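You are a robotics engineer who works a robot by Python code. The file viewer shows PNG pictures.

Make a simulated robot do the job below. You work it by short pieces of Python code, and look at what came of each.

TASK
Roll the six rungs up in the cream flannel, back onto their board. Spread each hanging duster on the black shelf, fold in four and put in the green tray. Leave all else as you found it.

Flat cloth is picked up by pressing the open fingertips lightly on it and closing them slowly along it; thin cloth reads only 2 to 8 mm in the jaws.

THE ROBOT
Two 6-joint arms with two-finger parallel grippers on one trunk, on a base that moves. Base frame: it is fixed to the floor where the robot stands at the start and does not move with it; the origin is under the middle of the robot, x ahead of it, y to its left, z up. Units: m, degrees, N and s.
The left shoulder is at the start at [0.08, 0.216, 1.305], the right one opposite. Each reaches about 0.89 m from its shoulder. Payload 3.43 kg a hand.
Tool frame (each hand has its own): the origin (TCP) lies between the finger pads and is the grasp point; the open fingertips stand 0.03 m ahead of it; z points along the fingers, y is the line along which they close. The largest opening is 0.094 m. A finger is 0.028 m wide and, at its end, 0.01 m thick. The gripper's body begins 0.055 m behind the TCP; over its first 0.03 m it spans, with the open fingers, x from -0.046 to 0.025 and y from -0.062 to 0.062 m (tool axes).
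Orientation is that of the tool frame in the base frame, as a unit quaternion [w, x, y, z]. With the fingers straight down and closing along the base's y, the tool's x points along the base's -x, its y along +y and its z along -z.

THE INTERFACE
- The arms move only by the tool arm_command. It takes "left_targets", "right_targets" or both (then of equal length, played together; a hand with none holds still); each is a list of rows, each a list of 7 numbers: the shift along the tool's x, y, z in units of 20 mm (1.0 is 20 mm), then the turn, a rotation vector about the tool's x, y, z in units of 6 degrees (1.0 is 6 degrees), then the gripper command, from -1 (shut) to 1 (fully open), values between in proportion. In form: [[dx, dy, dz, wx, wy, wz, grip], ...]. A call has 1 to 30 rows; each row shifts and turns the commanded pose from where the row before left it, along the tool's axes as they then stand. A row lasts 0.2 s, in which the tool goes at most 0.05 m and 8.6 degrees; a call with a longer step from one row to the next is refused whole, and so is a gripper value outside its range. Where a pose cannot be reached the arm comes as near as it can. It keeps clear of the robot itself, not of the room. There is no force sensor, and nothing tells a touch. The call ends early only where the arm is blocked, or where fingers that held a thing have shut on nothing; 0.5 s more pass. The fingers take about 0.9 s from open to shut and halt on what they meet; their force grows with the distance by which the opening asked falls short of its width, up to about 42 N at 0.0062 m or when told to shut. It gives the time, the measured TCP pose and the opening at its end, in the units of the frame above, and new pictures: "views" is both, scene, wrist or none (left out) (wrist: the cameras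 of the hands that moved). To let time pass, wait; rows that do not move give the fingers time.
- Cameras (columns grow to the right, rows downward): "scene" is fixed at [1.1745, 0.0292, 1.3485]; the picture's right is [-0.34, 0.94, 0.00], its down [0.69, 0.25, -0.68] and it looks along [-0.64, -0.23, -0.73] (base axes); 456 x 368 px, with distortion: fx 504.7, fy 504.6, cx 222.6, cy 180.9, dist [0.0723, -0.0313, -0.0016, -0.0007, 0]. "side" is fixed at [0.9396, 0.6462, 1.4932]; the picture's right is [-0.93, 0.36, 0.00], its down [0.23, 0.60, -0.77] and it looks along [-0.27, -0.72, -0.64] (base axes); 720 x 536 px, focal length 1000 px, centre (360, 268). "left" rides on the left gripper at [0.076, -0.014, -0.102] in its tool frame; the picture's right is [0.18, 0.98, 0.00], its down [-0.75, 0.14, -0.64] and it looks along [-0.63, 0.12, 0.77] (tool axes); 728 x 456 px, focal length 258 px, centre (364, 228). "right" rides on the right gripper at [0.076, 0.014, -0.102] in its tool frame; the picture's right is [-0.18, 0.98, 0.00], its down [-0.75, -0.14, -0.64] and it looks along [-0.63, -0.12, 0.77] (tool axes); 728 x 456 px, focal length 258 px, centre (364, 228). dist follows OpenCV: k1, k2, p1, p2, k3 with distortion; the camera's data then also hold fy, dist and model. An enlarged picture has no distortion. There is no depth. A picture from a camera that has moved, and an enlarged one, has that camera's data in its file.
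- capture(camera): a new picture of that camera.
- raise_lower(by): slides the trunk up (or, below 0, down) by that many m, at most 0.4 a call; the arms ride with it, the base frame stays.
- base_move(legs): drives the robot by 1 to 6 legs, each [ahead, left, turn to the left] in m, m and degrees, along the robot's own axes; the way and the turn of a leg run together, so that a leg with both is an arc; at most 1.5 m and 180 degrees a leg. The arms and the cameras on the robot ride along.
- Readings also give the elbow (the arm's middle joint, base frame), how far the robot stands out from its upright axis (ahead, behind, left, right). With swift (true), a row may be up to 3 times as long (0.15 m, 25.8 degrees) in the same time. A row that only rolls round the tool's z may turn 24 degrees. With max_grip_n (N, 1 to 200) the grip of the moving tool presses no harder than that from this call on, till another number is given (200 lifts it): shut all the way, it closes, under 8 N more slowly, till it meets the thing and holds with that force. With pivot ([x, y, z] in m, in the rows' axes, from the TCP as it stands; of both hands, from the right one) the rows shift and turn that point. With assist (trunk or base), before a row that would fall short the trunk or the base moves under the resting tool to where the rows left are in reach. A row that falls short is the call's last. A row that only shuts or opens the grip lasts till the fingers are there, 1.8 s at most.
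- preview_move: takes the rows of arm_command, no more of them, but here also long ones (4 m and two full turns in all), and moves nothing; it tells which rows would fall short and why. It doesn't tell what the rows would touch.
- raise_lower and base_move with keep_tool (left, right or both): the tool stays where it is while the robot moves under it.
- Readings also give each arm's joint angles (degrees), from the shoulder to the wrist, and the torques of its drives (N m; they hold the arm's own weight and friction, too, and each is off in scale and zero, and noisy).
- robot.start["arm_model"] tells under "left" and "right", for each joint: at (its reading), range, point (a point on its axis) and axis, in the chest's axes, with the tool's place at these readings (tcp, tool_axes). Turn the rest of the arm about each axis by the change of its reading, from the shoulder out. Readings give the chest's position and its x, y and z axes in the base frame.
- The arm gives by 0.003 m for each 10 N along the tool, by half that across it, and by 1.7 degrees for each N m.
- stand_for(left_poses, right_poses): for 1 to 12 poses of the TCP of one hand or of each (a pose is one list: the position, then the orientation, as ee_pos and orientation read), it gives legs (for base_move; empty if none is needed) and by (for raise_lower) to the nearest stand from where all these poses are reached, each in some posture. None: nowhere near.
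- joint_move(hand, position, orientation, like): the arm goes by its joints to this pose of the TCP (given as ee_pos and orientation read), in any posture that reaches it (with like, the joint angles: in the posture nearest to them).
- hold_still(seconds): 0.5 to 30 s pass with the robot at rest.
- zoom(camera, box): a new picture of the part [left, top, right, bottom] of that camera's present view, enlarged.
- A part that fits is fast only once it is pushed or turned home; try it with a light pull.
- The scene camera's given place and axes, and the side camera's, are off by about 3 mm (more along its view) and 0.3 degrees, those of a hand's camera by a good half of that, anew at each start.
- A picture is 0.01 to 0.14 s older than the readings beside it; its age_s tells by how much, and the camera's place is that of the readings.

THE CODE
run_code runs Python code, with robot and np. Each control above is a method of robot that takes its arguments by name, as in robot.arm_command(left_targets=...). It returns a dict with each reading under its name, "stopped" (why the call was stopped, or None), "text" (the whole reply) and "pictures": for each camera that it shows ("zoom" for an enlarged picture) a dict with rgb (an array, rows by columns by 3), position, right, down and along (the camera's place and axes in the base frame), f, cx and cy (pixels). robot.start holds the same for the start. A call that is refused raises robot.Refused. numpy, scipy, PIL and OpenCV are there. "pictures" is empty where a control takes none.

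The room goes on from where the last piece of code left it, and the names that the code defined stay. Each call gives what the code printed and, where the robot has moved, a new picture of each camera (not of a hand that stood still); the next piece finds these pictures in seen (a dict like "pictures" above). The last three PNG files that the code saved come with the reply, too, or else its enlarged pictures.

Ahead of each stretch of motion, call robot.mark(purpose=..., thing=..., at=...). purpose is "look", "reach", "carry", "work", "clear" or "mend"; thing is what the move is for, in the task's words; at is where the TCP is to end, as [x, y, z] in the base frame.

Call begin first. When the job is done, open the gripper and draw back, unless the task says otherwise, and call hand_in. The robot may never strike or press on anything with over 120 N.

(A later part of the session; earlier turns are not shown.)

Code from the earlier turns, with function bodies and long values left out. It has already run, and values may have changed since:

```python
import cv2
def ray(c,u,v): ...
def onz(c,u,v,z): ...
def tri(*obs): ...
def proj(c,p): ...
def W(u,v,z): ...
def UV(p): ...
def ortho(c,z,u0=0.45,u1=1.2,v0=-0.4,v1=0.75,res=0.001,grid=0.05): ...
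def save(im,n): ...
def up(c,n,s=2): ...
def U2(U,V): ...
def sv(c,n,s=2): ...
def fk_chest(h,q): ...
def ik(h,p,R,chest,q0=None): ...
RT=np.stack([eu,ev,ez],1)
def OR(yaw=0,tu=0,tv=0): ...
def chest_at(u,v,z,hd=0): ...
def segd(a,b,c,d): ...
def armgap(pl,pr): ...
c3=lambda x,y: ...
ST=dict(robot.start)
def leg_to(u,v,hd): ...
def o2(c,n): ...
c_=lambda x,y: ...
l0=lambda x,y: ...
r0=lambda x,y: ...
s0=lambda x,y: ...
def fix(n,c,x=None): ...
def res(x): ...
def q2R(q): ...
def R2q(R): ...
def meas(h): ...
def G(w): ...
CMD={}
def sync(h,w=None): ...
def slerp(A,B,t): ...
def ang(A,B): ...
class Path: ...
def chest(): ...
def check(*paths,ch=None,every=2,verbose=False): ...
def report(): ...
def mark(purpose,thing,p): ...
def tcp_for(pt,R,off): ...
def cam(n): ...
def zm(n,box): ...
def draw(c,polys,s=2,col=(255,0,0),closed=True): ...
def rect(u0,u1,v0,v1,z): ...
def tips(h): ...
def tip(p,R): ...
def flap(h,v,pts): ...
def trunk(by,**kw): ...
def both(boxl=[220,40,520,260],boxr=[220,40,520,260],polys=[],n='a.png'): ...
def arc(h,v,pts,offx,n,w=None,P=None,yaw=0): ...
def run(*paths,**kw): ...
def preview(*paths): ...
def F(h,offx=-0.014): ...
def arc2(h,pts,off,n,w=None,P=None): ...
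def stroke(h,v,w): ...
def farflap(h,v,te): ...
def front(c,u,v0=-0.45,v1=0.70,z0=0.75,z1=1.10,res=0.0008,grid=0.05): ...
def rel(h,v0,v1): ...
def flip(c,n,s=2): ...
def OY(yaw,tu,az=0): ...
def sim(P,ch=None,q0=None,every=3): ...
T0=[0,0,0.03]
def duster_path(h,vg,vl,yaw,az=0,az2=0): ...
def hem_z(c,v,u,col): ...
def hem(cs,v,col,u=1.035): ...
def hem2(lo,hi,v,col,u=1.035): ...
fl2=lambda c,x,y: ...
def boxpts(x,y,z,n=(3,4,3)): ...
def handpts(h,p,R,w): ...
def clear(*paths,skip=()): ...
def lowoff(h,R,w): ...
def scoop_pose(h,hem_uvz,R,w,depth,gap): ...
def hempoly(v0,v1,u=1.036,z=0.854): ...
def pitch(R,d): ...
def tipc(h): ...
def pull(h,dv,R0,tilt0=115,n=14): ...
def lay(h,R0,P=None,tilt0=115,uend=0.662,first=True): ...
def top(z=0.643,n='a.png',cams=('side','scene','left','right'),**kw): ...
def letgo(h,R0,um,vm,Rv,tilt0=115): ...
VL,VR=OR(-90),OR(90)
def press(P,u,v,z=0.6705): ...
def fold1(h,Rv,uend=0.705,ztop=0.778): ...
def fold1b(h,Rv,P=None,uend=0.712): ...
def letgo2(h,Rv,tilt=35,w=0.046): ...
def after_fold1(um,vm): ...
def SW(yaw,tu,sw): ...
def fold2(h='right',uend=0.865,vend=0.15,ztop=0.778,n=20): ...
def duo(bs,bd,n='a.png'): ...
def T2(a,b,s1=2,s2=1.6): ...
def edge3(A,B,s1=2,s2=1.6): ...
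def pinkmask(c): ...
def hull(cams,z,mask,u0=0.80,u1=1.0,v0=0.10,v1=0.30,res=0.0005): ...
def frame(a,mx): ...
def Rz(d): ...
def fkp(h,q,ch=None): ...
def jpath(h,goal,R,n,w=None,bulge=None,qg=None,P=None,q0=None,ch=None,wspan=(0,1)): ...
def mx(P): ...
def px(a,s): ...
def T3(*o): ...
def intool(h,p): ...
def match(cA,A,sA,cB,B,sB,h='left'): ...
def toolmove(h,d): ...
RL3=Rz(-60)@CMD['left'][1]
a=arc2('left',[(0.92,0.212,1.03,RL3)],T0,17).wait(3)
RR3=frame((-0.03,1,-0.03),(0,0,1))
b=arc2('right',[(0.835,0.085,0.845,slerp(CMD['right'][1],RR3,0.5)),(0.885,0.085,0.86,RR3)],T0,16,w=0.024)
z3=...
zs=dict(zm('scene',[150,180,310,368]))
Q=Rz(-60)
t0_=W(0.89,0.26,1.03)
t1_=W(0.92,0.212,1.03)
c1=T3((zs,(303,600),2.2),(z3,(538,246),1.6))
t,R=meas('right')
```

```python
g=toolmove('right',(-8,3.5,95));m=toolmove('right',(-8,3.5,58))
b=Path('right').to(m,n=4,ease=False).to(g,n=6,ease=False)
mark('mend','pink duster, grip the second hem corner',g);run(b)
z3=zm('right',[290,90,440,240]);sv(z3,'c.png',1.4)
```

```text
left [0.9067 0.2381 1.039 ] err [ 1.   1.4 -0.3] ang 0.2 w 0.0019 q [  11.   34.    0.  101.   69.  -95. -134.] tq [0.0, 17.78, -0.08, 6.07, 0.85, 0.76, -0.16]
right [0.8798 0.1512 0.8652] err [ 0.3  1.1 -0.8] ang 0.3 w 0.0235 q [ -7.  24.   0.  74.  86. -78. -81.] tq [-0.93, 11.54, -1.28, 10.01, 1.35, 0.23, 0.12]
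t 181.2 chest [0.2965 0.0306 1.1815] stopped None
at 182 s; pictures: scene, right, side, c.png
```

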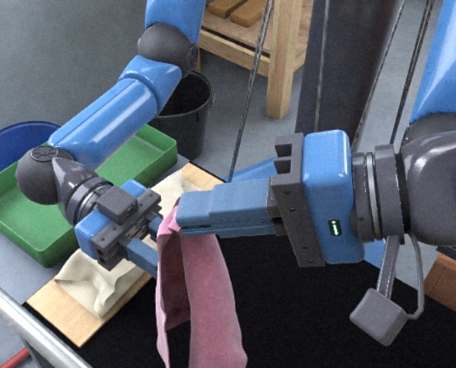

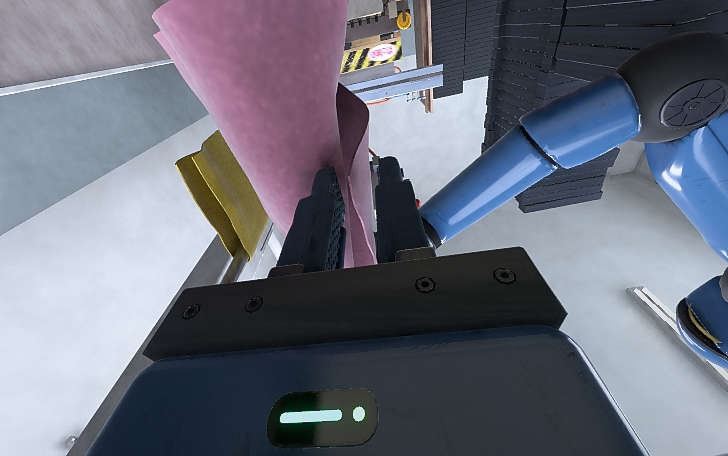

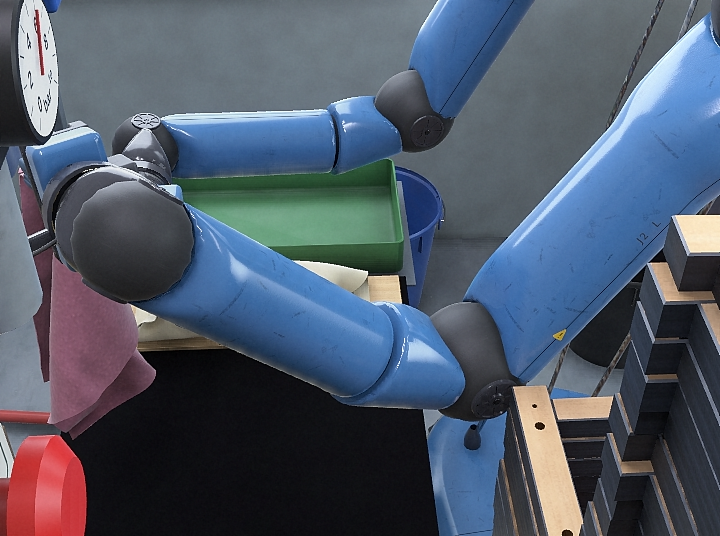

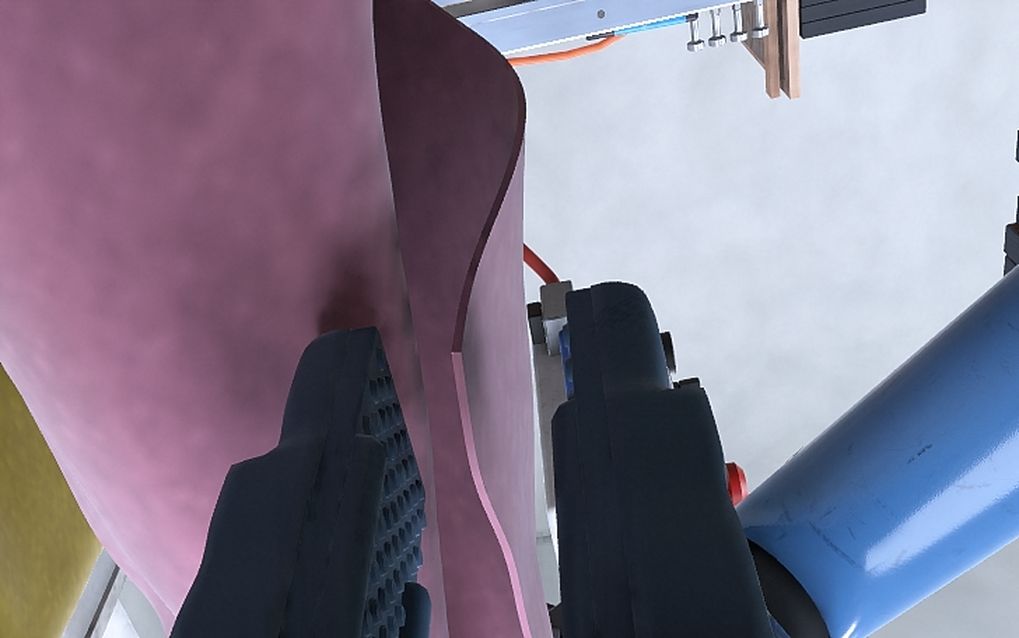

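```python
piv=np.array([0.92,0.212,1.03])+RT.T@CMD['left'][1]@np.array([-0.014,0,-0.015]);L=np.linalg.norm(c1[0]-piv)
o,d=ray(z3,*px((456,352),1.4));o=UV(o);d=RT.T@d
for s in np.arange(0.11,0.17,0.008): p=o+d*s;print(intool('right',p),round(np.linalg.norm(p-piv)-L,4))
```

```text
[23.8  0.2 -5.6] 0.0125
[20.2 -0.9  1.5] 0.0068
[16.6 -1.9  8.6] 0.0013
[13.  -2.9 15.6] -0.004
[ 9.4 -4.  22.7] -0.0092
[ 5.8 -5.  29.8] -0.0141
[ 2.2 -6.  36.8] -0.0188
[-1.4 -7.  43.9] -0.0233
at 182 s; pictures: none, as the robot has not moved
```

```python
b=Path('right').to(toolmove('right',(0,-1,0)),w=0,n=3,ease=False).wait(3);run(b)
z3=zm('right',[290,90,440,240]);sv(z3,'c.png',1.0)
tl=tipc('left');tr=tipc('right');print(tl,tr)
RLe=OR(-90,62);RRe=OR(90,62)
a=arc2('left',[(0.875,0.255,1.01,slerp(CMD['left'][1],RLe,0.5)),(0.80,0.286,0.94,RLe)],T0,20)
b=arc2('right',[(0.85,0.115,0.885,slerp(CMD['right'][1],RRe,0.5)),(0.80,0.080,0.94,RRe)],T0,20)
tp=lambda x:x[0]+RT.T@x[1]@np.array(T0)
print([round(float(np.linalg.norm(tp(x)-tp(y))),3) for x,y in zip(a.P,b.P)])
print(mx(a),mx(b));sim(a,every=4);sim(b,every=4);check(a,b);clear(a,b);preview(a,b)
```

```text
left [0.9067 0.2381 1.039 ] err [ 1.   1.4 -0.3] ang 0.2 w 0.0019 q [  11.   34.    0.  101.   69.  -95. -134.] tq [-0.03, 17.7, 0.33, 6.32, 0.85, 0.78, -0.16]
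right [0.8803 0.1509 0.865 ] err [-0.2  0.8 -1. ] ang 0.4 w 0.0019 q [ -7.  24.   0.  74.  86. -78. -81.] tq [-0.66, 11.8, -1.08, 10.11, 1.35, 0.19, 0.14]
t 185.1 chest [0.2965 0.0305 1.1815] stopped None
[0.92  0.212 1.03 ] [0.8796 0.1801 0.8651]
[0.173, 0.172, 0.172, 0.173, 0.174, 0.176, 0.179, 0.182, 0.185, 0.187, 0.189, 0.19, 0.191, 0.192, 0.193, 0.194, 0.196, 0.199, 0.201, 0.204, 0.206]
(np.float64(0.011), np.float64(4.4)) (np.float64(0.01), np.float64(6.7))
   0 [0.906 0.237 1.039] [  11.   34.    0.  101.   69.  -95. -134.] 0.0 elbow [0.57 0.33 0.9 ]
   4 [0.885 0.251 1.035] [  12.   28.    0.  112.   61.  -92. -125.] 0.0 elbow [0.54 0.32 0.88]
   8 [0.856 0.267 1.024] [  11.   21.    0.  126.   46.  -91. -114.] 0.0 elbow [0.5  0.31 0.86]
   12 [0.823 0.279 1.002] [   9.   13.    0.  136.   32.  -89. -106.] 0.0 elbow [0.46 0.29 0.84]
   16 [0.794 0.284 0.974] [   5.    4.    0.  142.   18.  -85. -100.] 0.0 elbow [0.41 0.27 0.82]
   20 [0.774 0.286 0.954] [  0.  -2.   0. 145.   7. -81. -94.] 0.0 elbow [0.37 0.26 0.82]
left max step [1. 2. 0. 4. 4. 1. 3.] err 0.0 J5 7.0 69.0 J7 -134.0 -94.0
   0 [0.881 0.15  0.866] [ -7.  24.   0.  74.  87. -78. -81.] 0.0 elbow [ 0.58 -0.13  0.86]
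   4 [0.868 0.129 0.876] [ -6.  17.   0.  93.  70. -76. -73.] 0.0 elbow [ 0.54 -0.14  0.85]
   8 [0.847 0.103 0.892] [-10.  11.   0. 115.  43. -78. -64.] 0.0 elbow [ 0.5  -0.14  0.83]
   12 [0.819 0.087 0.914] [-21.   8.   0. 130.   9. -84. -59.] 0.0 elbow [ 0.48 -0.13  0.83]
   16 [0.792 0.082 0.938] [-36.   7.   0. 134. -23. -89. -58.] 0.0 elbow [ 0.46 -0.12  0.83]
   20 [0.774 0.08  0.954] [-46.   8.   0. 133. -45. -92. -60.] 0.0 elbow [ 0.45 -0.1   0.83]
right max step [4. 2. 0. 5. 9. 2. 2.] err 0.0 J5 -45.0 87.0 J7 -81.0 -58.0
rows 20 ik err {'left': np.float64(0.0), 'right': np.float64(0.0)} arm gap 0.195 stack 0.056 end q {'left': [0.0, -2.0, 0.0, 145.0, 7.0, -81.0, -94.0], 'right': [-46.0, 8.0, 0.0, 133.0, -45.0, -92.0, -60.0]}
near: {}
every row is in reach
at 185 s; pictures: scene, right, side, c.png
```

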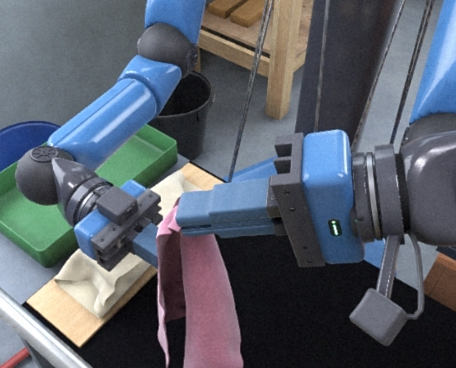

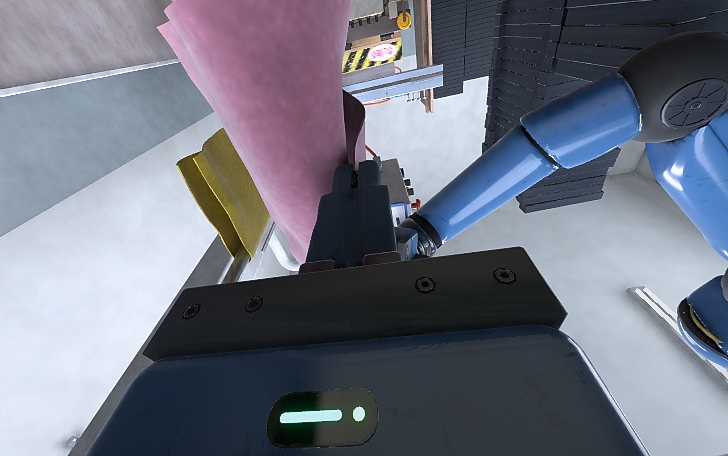

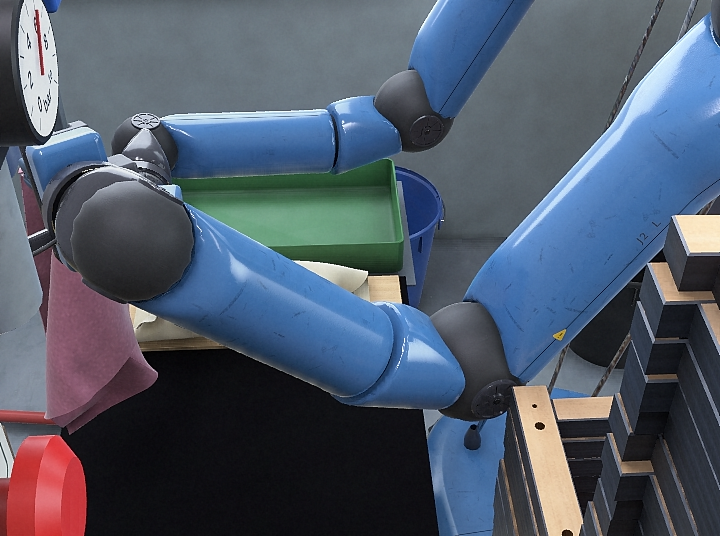

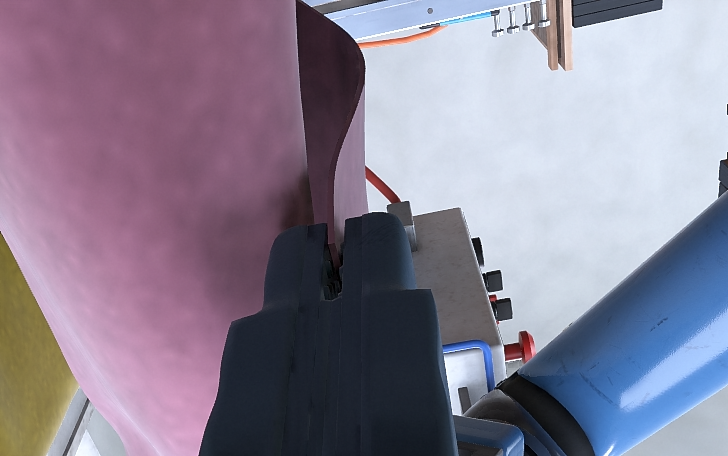

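```python
RLe=OR(-90,66);RRe=OR(90,66)
a=arc2('left',[(0.90,0.258,0.998,slerp(CMD['left'][1],RLe,0.5)),(0.875,0.286,0.92,RLe)],T0,18).wait(3)
b=arc2('right',[(0.877,0.112,0.878,slerp(CMD['right'][1],RRe,0.5)),(0.875,0.082,0.92,RRe)],T0,18)
print([round(float(np.linalg.norm(tp(x)-tp(y))),3) for x,y in zip(a.P,b.P)]);print(mx(a),mx(b));check(a,b);clear(a,b)
mark('mend','pink duster, open it out between both hands',b.last[0]);run(a,b)
duo([100,220,330,368],[60,260,330,536])
```

```text
[0.173, 0.172, 0.172, 0.173, 0.174, 0.176, 0.179, 0.183, 0.186, 0.188, 0.19, 0.191, 0.191, 0.193, 0.194, 0.196, 0.199, 0.201, 0.204]
(np.float64(0.01), np.float64(4.7)) (np.float64(0.008), np.float64(7.9))
rows 21 ik err {'left': np.float64(0.0), 'right': np.float64(0.0)} arm gap 0.195 stack 0.056 end q {'left': [-1.0, 3.0, 0.0, 130.0, 6.0, -68.0, -94.0], 'right': [-38.0, 10.0, 0.0, 121.0, -41.0, -78.0, -57.0]}
near: {}
left [0.8486 0.287  0.9318] err [ 1.   1.  -0.4] ang 0.2 w 0.0019 q [ -1.   4.   0. 130.   6. -68. -95.] tq [0.29, 9.99, 0.0, 7.29, 0.09, 0.95, -0.15]
right [0.8478 0.0829 0.9315] err [ 0.2  0.9 -0.7] ang 0.2 w 0.0019 q [-38.  10.   0. 121. -41. -78. -58.] tq [-0.39, 8.39, -1.39, 9.0, -0.26, 1.06, 0.06]
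t 189.6 chest [0.2964 0.0306 1.1815] stopped None
at 190 s; pictures: scene, right, left, side, a.png
```

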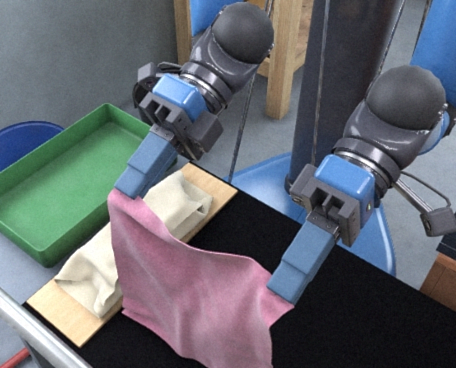

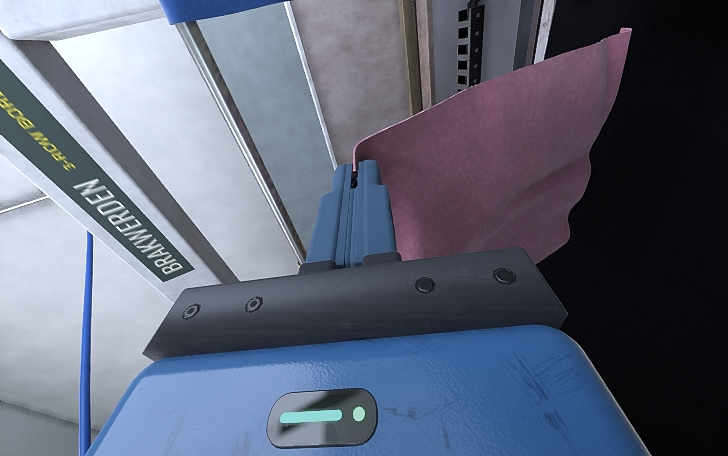

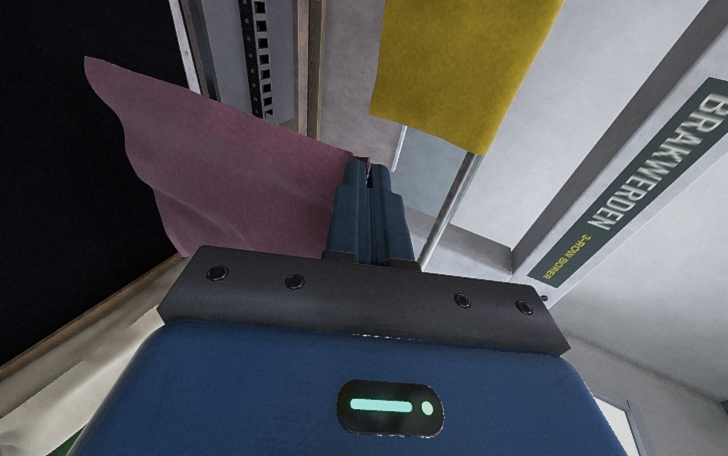

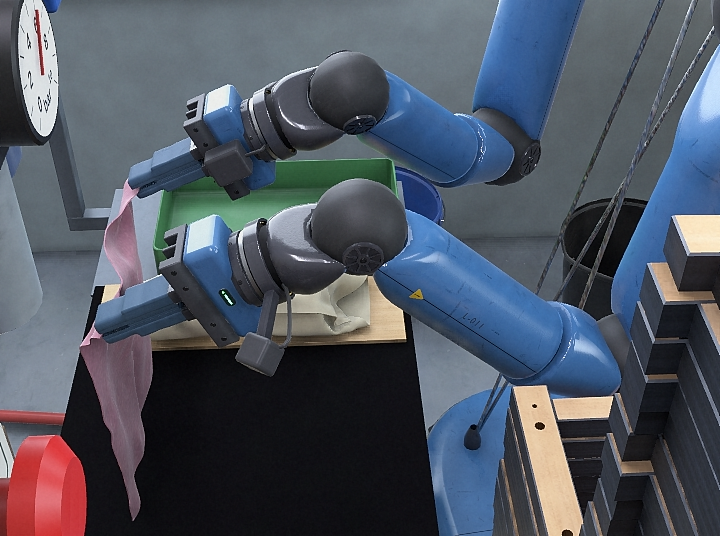

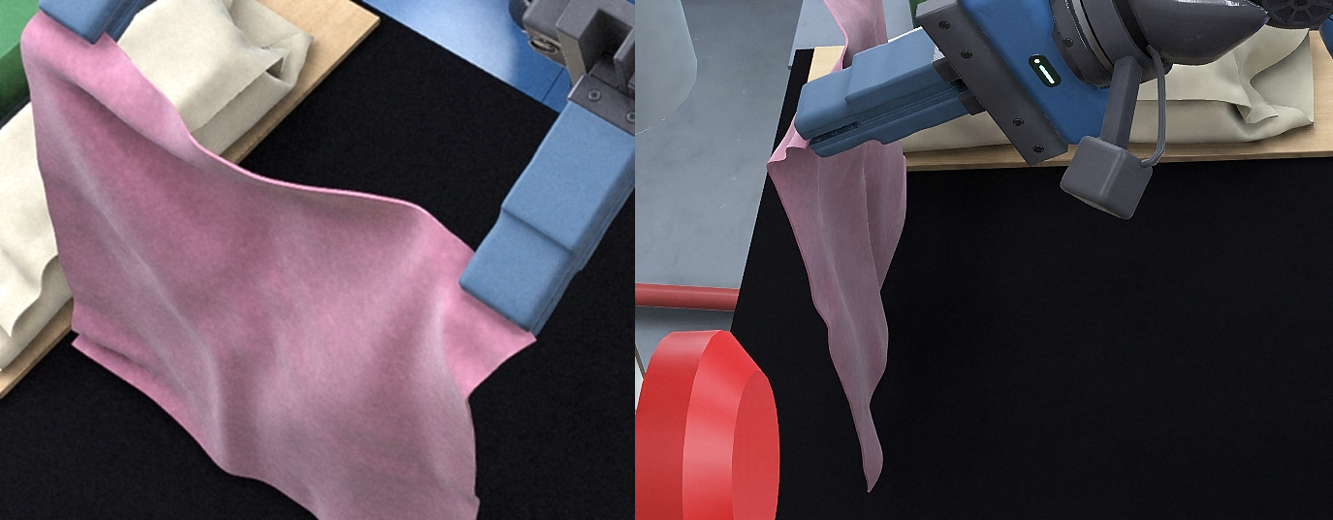

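```python
A=zm('right',[560,10,660,90])['rgb'];B=zm('scene',[110,290,190,355])['rgb'];C=zm('left',[320,130,420,210])['rgb'];D=zm('right',[310,130,410,210])['rgb']
f_=lambda x:cv2.resize(x,(int(x.shape[1]*420/x.shape[0]),420))
r1=np.hstack([f_(A),f_(B)]);r2=np.hstack([f_(C),f_(D)]);w_=min(r1.shape[1],r2.shape[1]);save(np.vstack([r1[:,:w_],r2[:,:w_]]),'a.png')
```

```text
at 190 s; pictures: a.png
```

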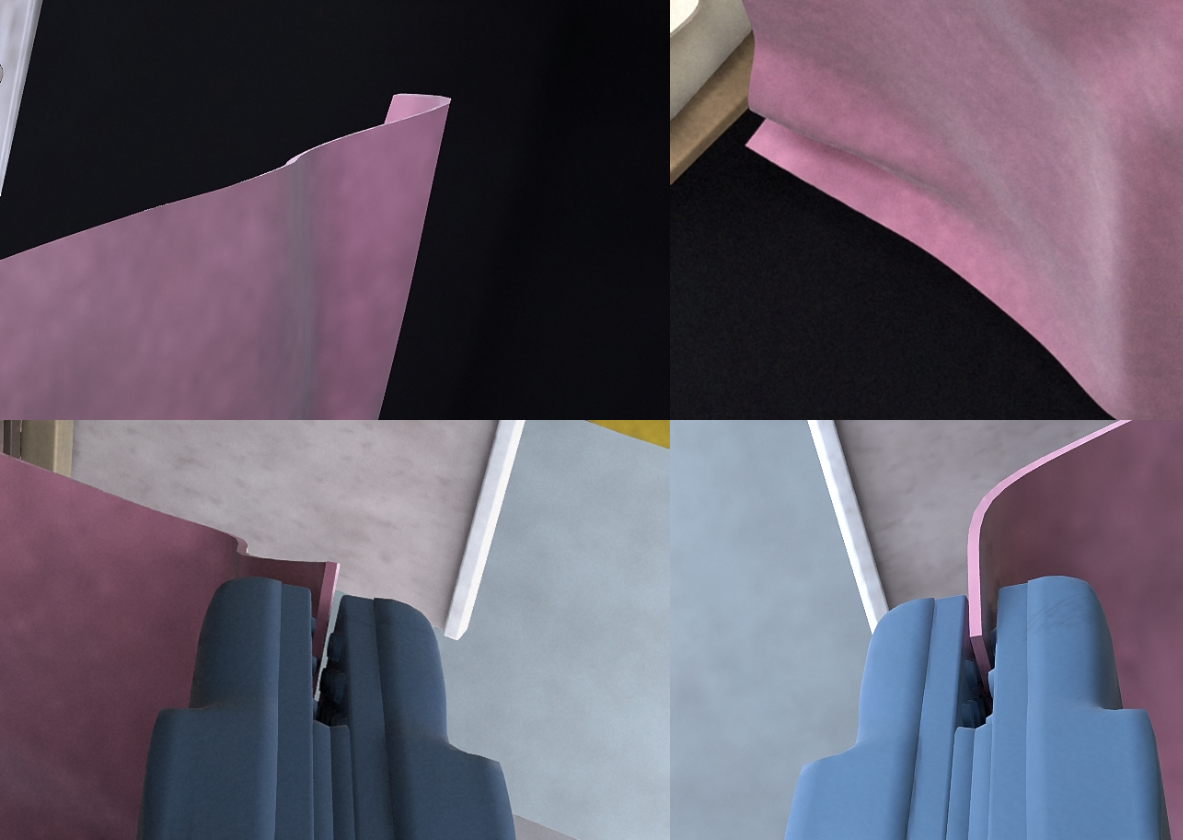

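```python
def half(h,Rv):
    v=tipc(h)[1];return arc2(h,[(0.83,v,0.872,pitch(Rv,60)),(0.745,v,0.79,pitch(Rv,44)),(0.70,v,0.75,pitch(Rv,33))],T0,15)
a=half('left',VL);b=half('right',VR);print(mx(a),mx(b));sim(a,every=0);sim(b,every=0);check(a,b);clear(a,b)
mark('mend','pink duster, lay it out on the shelf again',b.last[0]);run(a,b)
top(0.643,'a.png',cams=('side','scene','left','right'),u0=0.62,u1=0.94,v0=0.0,v1=0.36)
```

```text
(np.float64(0.019), np.float64(3.0)) (np.float64(0.019), np.float64(3.0))
left max step [0. 2. 0. 1. 0. 2. 0.] err 0.0 J5 4.0 6.0 J7 -97.0 -94.0
right max step [1. 1. 0. 0. 2. 2. 1.] err 0.0 J5 -41.0 -27.0 J7 -58.0 -43.0
rows 15 ik err {'left': np.float64(0.0), 'right': np.float64(0.0)} arm gap 0.202 stack 0.101 end q {'left': [1.0, -17.0, 0.0, 136.0, 4.0, -87.0, -97.0], 'right': [-49.0, -4.0, 0.0, 124.0, -27.0, -100.0, -43.0]}
near: {}
left [0.6839 0.2873 0.7745] err [ 0.2  1.3 -0.7] ang 0.3 w 0.0019 q [  1. -17.   0. 136.   5. -87. -98.] tq [0.51, 3.23, -0.12, 6.95, -0.04, 0.44, -0.15]
right [0.6828 0.0826 0.7755] err [-0.9  0.6  0.3] ang 0.3 w 0.0019 q [ -49.   -4.    0.  124.  -27. -100.  -43.] tq [-1.62, 5.06, -1.29, 8.74, -0.29, 0.44, 0.14]
t 193.9 chest [0.2962 0.0304 1.1815] stopped None
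at 194 s; pictures: scene, right, left, side, a.png
```

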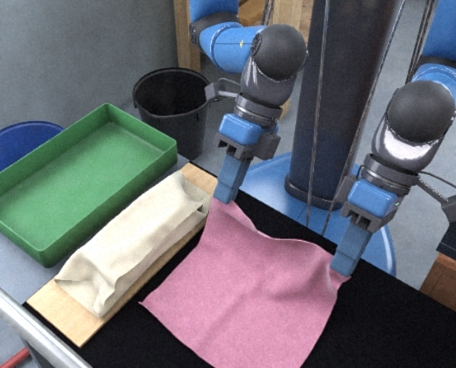

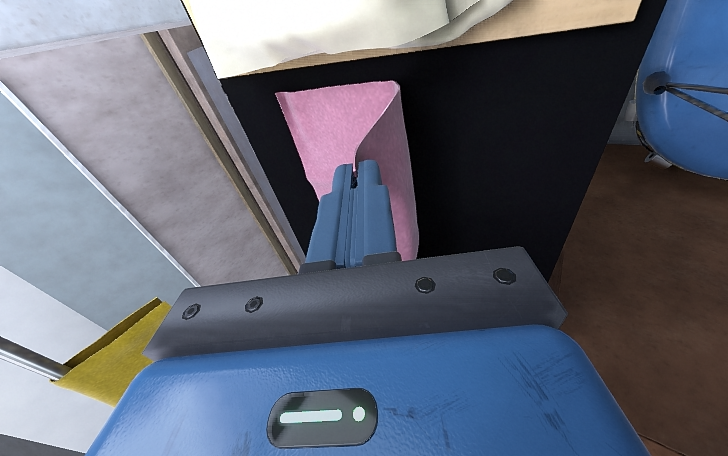

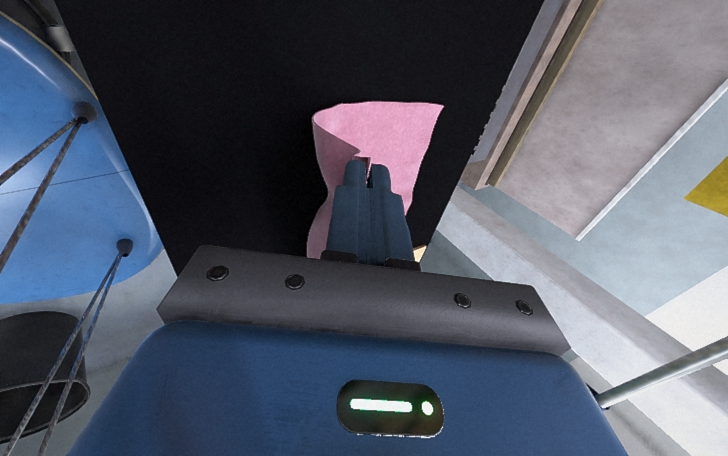

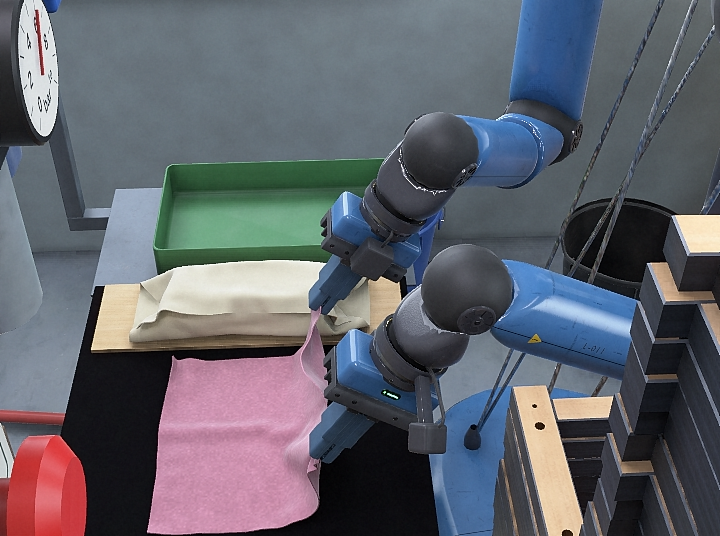

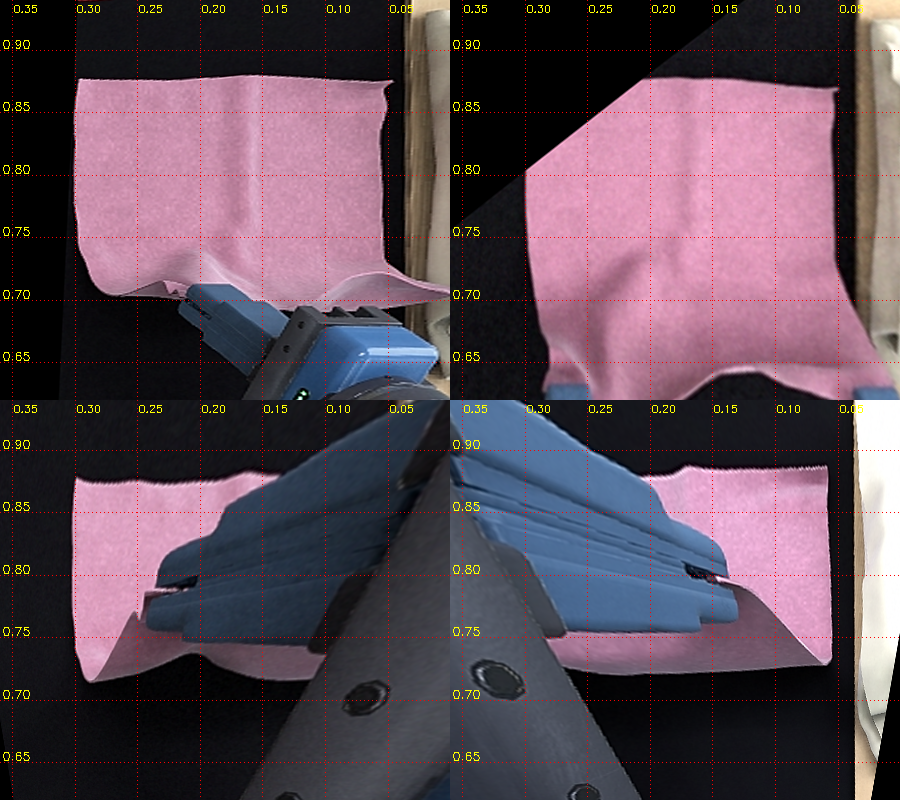

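```python
def over(h,Rv,uend=0.859):
    v=tipc(h)[1];return arc2(h,[(0.745,v,0.757,pitch(Rv,22)),(0.81,v,0.725,pitch(Rv,9)),(0.848,v,0.678,pitch(Rv,0)),(uend,v,0.657,pitch(Rv,-4))],T0,14)
a=over('left',VL);b=over('right',VR);print(mx(a),mx(b));sim(a,every=5);sim(b,every=5);check(a,b);clear(a,b)
mark('work','pink duster, first fold',b.last[0]);run(a,b)
top(0.646,'a.png',cams=('side','scene','left','right'),u0=0.66,u1=0.94,v0=0.0,v1=0.36)
both([260,90,470,230],[260,90,470,230],n='b.png')
```

```text
(np.float64(0.02), np.float64(3.5)) (np.float64(0.02), np.float64(3.5))
   0 [0.684 0.286 0.775] [  1. -17.   0. 136.   4. -87. -97.] 0.0 elbow [0.28 0.24 0.82]
   5 [0.752 0.286 0.782] [  -2.    3.    0.  122.    2. -107.  -95.] 0.0 elbow [0.41 0.26 0.82]
   10 [0.831 0.286 0.73 ] [  -3.   20.    0.   91.    0. -107.  -94.] 0.0 elbow [0.51 0.27 0.85]
   14 [0.861 0.286 0.687] [  -4.   29.    0.   69.   -0. -102.  -93.] 0.0 elbow [0.56 0.27 0.88]
left max step [1. 5. 0. 7. 1. 5. 1.] err 0.0 J5 -0.0 4.0 J7 -97.0 -93.0
   0 [0.684 0.082 0.775] [ -49.   -4.    0.  124.  -27. -100.  -43.] 0.0 elbow [ 0.41 -0.16  0.82]
   5 [0.752 0.082 0.782] [ -35.   10.    0.  114.  -13. -109.  -54.] 0.0 elbow [ 0.47 -0.11  0.83]
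   10 [0.831 0.082 0.73 ] [ -24.   23.    0.   87.   -2. -106.  -59.] 0.0 elbow [ 0.55 -0.08  0.86]
   14 [0.861 0.082 0.687] [ -21.   31.    0.   66.    2. -100.  -61.] 0.0 elbow [ 0.59 -0.07  0.89]
right max step [3. 3. 0. 6. 3. 2. 2.] err 0.0 J5 -27.0 2.0 J7 -61.0 -43.0
rows 14 ik err {'left': np.float64(0.0), 'right': np.float64(0.0)} arm gap 0.202 stack 0.101 end q {'left': [-4.0, 29.0, 0.0, 69.0, -0.0, -102.0, -93.0], 'right': [-21.0, 31.0, 0.0, 66.0, 2.0, -100.0, -61.0]}
near: {'left finger shelf': (0.015, 14), 'right finger shelf': (0.015, 14)}
left [0.8618 0.2868 0.6867] err [ 0.7  0.8 -0.2] ang 0.3 w 0.0019 q [  -4.   29.    0.   69.   -0. -102.  -94.] tq [-0.66, 16.7, 0.02, 7.14, -0.1, -0.32, -0.11]
right [0.8606 0.0826 0.6867] err [-0.4  0.6 -0.2] ang 0.2 w 0.0019 q [ -21.   31.    0.   66.    2. -100.  -62.] tq [-0.8, 12.36, -1.25, 9.77, 0.2, -0.1, 0.14]
t 197.3 chest [0.2961 0.0306 1.1815] stopped None
at 197 s; pictures: scene, right, left, side, a.png, b.png
```

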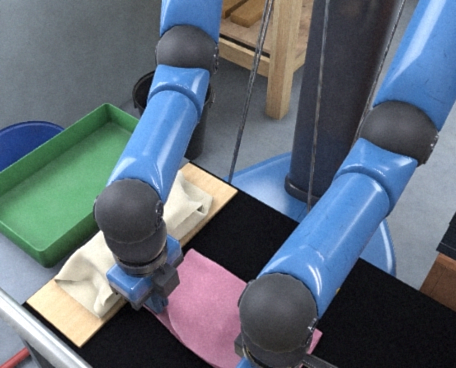

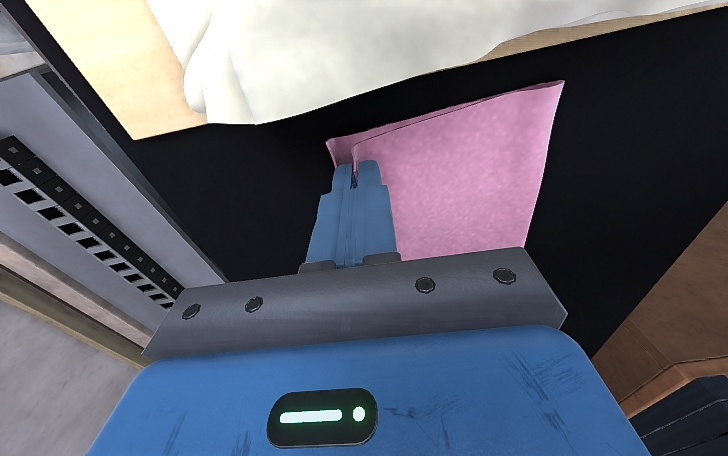

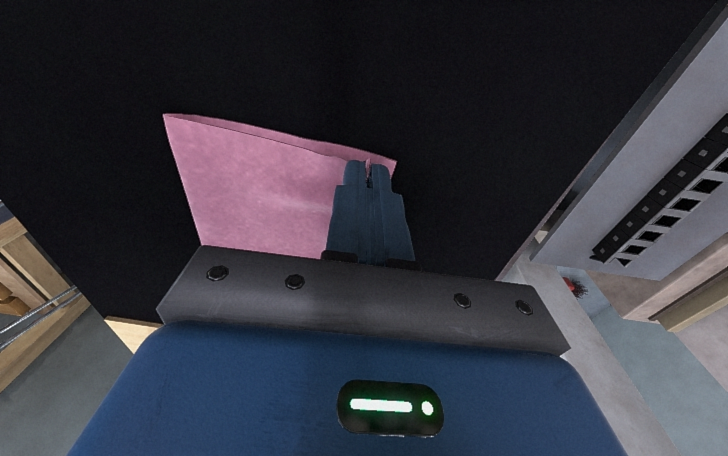

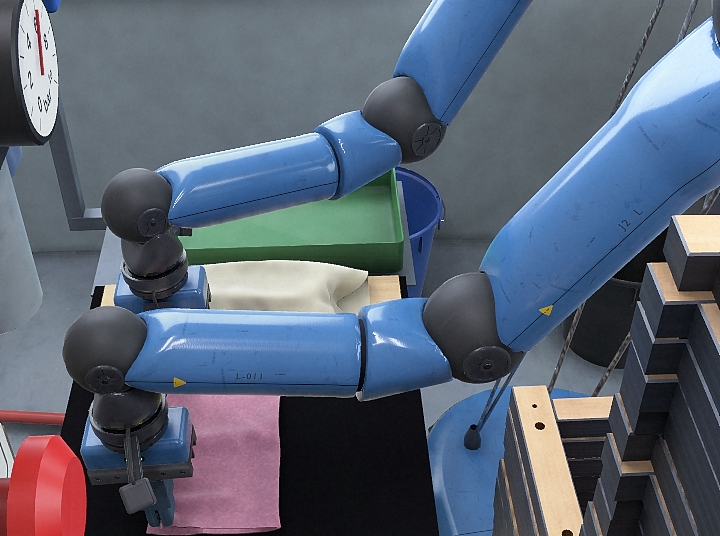

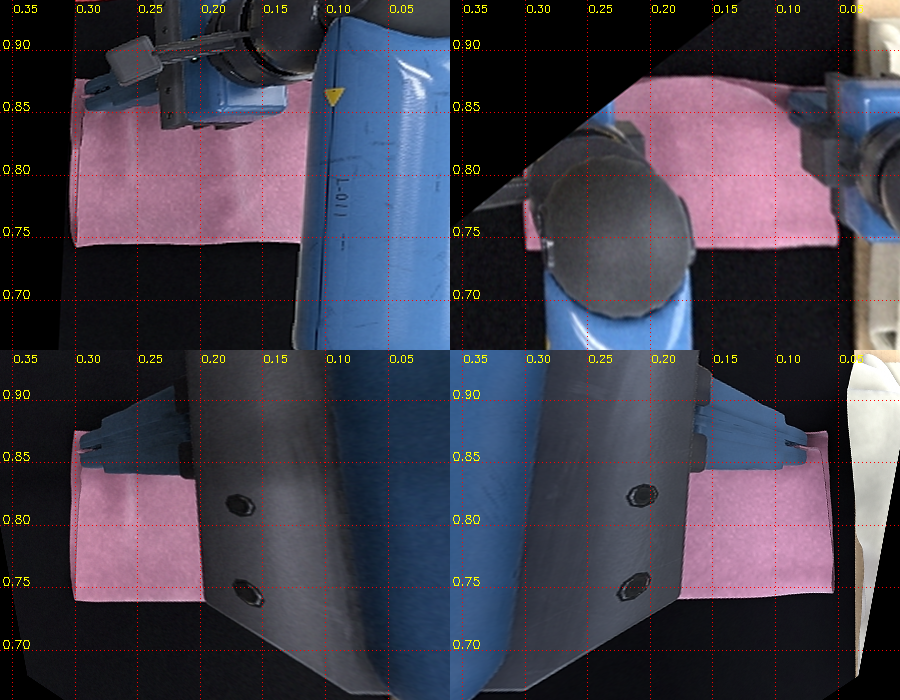

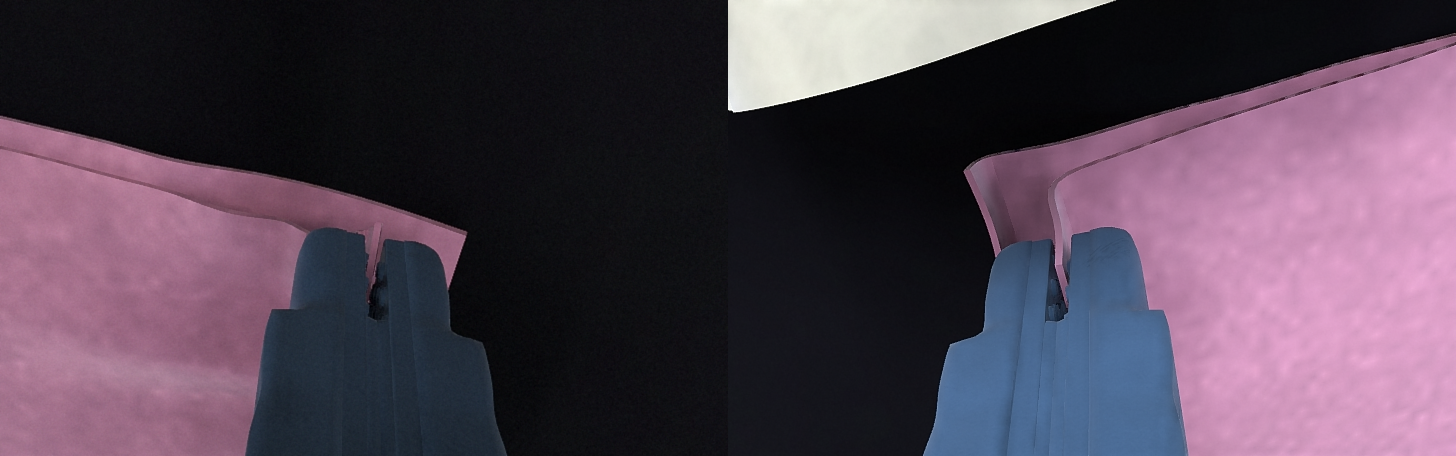

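```python
def drop(h,Rv):
    t=tipc(h);P=Path(h);R=CMD[h][1]
    P.add(tcp_for(t+[0.003,0,0.0],R,T0),R,0.018);P.add(tcp_for(t+[0.010,0,0.0],R,T0),R,0.034);P.add(tcp_for(t+[0.018,0,0.001],R,T0),R,0.034);P.add(tcp_for(t+[0.024,0,0.004],R,T0),R,0.034)
    return P,t
a,t=drop('left',VL);arc2('left',[(t[0]+0.03,t[1]+0.004,t[2]+0.025,pitch(VL,5)),(0.90,0.335,0.74,OY(-90,30,6)),(0.915,0.40,0.80,OY(-90,60,13))],T0,13,w=0.07,P=a)
b,t=drop('right',VR);arc2('right',[(t[0]+0.028,t[1]+0.003,t[2]+0.022,OR(84,0)),(0.86,0.125,0.695,OR(48,0)),(0.809,0.177,0.672,OR(0,0))],T0,15,w=0.08,P=b)
print(mx(a),mx(b));sim(a,every=4);sim(b,every=4);check(a,b);clear(a,b)
```

```text
(np.float64(0.017), np.float64(6.2)) (np.float64(0.014), np.float64(8.1))
   0 [0.861 0.286 0.687] [  -4.   29.    0.   69.   -0. -102.  -93.] 0.0 elbow [0.56 0.27 0.88]
   4 [0.885 0.286 0.691] [  -4.   34.    0.   62.   -0. -100.  -93.] 0.0 elbow [0.58 0.27 0.9 ]
   8 [0.887 0.301 0.733] [ -2.  23.   0.  86.   0. -95. -93.] 0.0 elbow [0.53 0.27 0.86]
   12 [0.885 0.349 0.78 ] [  3.  13.   0. 103.   1. -78. -93.] 0.0 elbow [0.46 0.28 0.84]
   16 [0.889 0.388 0.811] [  7.   7.   0. 107.   2. -57. -93.] 0.0 elbow [0.43 0.27 0.83]
   17 [0.89  0.394 0.815] [  8.   6.   0. 107.   2. -53. -92.] 0.0 elbow [0.42 0.27 0.83]
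left max step [2. 3. 0. 6. 0. 6. 0.] err 0.0 J5 -0.0 2.0 J7 -94.0 -92.0
   0 [0.861 0.082 0.687] [ -21.   31.    0.   66.    2. -100.  -61.] 0.0 elbow [ 0.59 -0.07  0.89]
   4 [0.885 0.082 0.691] [-20.  35.   0.  59.   2. -98. -63.] 0.0 elbow [ 0.62 -0.06  0.91]
   8 [0.884 0.094 0.72 ] [ -22.   34.    0.   67.    0. -101.  -44.] 0.0 elbow [ 0.61 -0.06  0.9 ]
   12 [0.853 0.133 0.724] [ -27.   33.    0.   70.    0. -102.   -8.] 0.0 elbow [ 0.59 -0.05  0.9 ]
   16 [0.823 0.164 0.71 ] [ -32.   31.    0.   70.    0. -101.   25.] 0.0 elbow [ 0.57 -0.04  0.89]
   19 [0.809 0.177 0.702] [ -34.   31.    0.   69.    0. -100.   41.] 0.0 elbow [ 0.57 -0.03  0.89]
right max step [ 1.  1.  0.  3.  1.  1. 10.] err 0.0 J5 0.0 2.0 J7 -63.0 41.0
rows 19 ik err {'left': np.float64(0.0), 'right': np.float64(0.0)} arm gap 0.193 stack 0.072 end q {'left': [8.0, 6.0, 0.0, 107.0, 2.0, -53.0, -92.0], 'right': [-34.0, 31.0, 0.0, 69.0, 0.0, -100.0, 41.0]}
near: {'left finger shelf': (0.014, 2), 'right finger shelf': (0.014, 2)}
at 197 s; pictures: none, as the robot has not moved
```

```python
mark('clear','pink duster, let go after the first fold',b.last[0]);run(a,b)
top(0.645,'a.png',cams=('side','scene','right'),u0=0.68,u1=0.94,v0=0.0,v1=0.36)
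```

```text
left [0.8902 0.395  0.8147] err [ 0.5  0.8 -0.3] ang 0.4 w 0.0699 q [  8.   6.   0. 107.   2. -54. -93.] tq [-0.02, 11.64, -0.05, 7.8, -0.06, 0.91, -0.1]
right [0.8083 0.177  0.7016] err [-0.7  0.  -0.4] ang 0.3 w 0.0804 q [ -34.   31.    0.   69.    0. -100.   41.] tq [-0.67, 12.63, -1.25, 10.08, 0.24, 0.0, 0.06]
t 201.5 chest [0.2963 0.0307 1.1815] stopped None
at 202 s; pictures: scene, right, left, side, a.png
```

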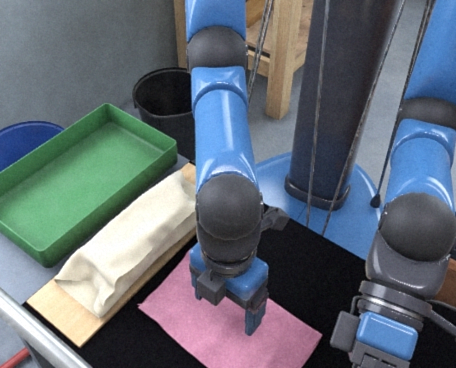

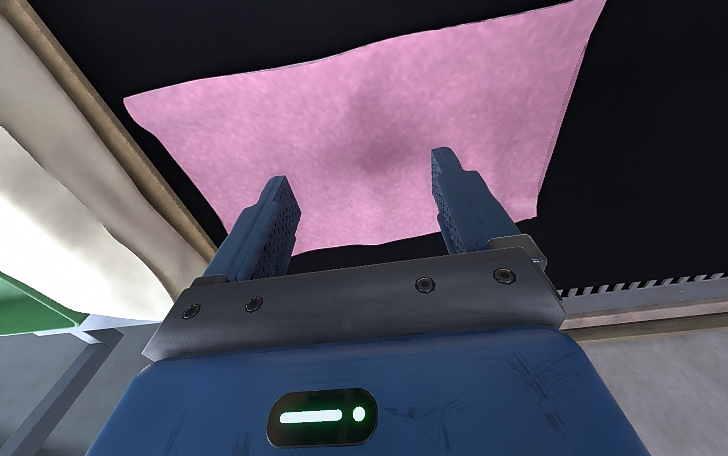

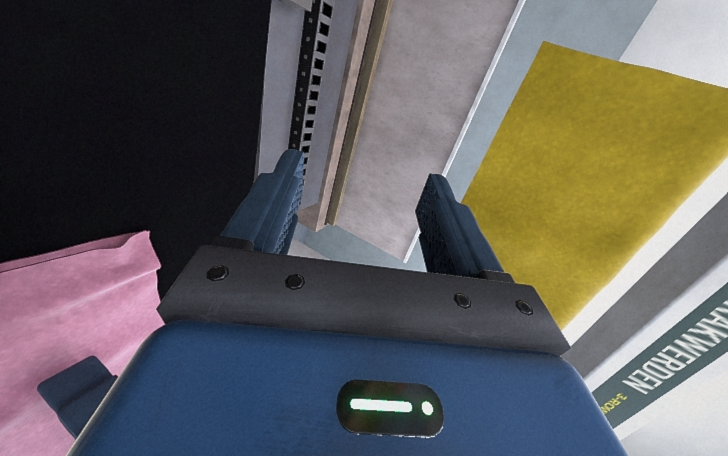

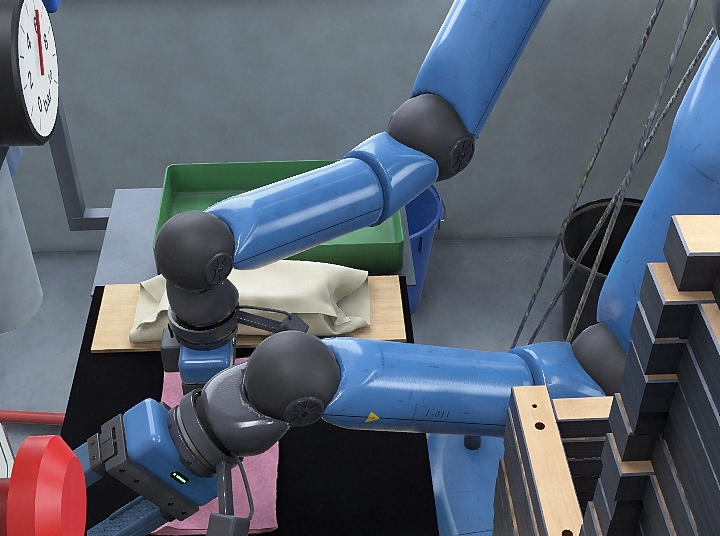

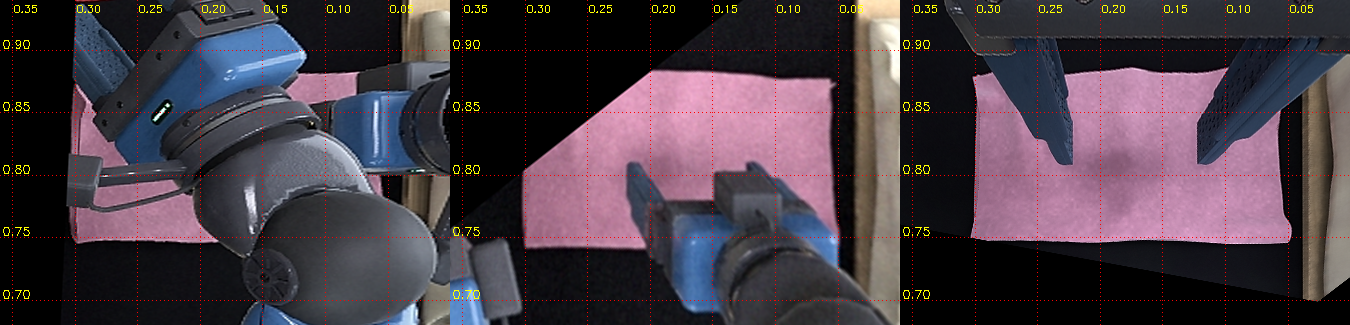

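```python
mark('reach','pink duster, middle of the strip',(0.813,0.178,0.671))
b=Path('right').to((0.813,0.178,0.680),n=2).to((0.813,0.178,0.6712),n=2).to(w=0,n=11,ease=False).wait(3)
run(b)
def look2(bs,br=[230,20,470,220],n='b.png'):
    A=zm('right',br)['rgb'];B=zm('scene',bs)['rgb'];save(np.hstack([A,cv2.resize(B,(int(B.shape[1]*456/B.shape[0]),456))]),n)
look2([160,285,260,368])
top(0.645,'a.png',cams=('scene','right'),u0=0.68,u1=0.94,v0=0.0,v1=0.36)
```

```text
left [0.8901 0.3949 0.8149] err [ 0.4  0.7 -0.1] ang 0.4 w 0.0699 q [  8.   6.   0. 107.   2. -54. -93.] tq [0.11, 11.13, -0.04, 7.91, -0.05, 0.97, -0.1]
right [0.8124 0.1786 0.6724] err [-0.6  0.6  1.2] ang 0.3 w 0.0063 q [-34.  32.   0.  62.  -0. -94.  40.] tq [-0.47, 11.75, -1.45, 8.21, 0.24, -0.11, 0.11]
t 213.5 chest [0.2961 0.0306 1.1815] stopped None
at 214 s; pictures: scene, right, side, b.png, a.png
```

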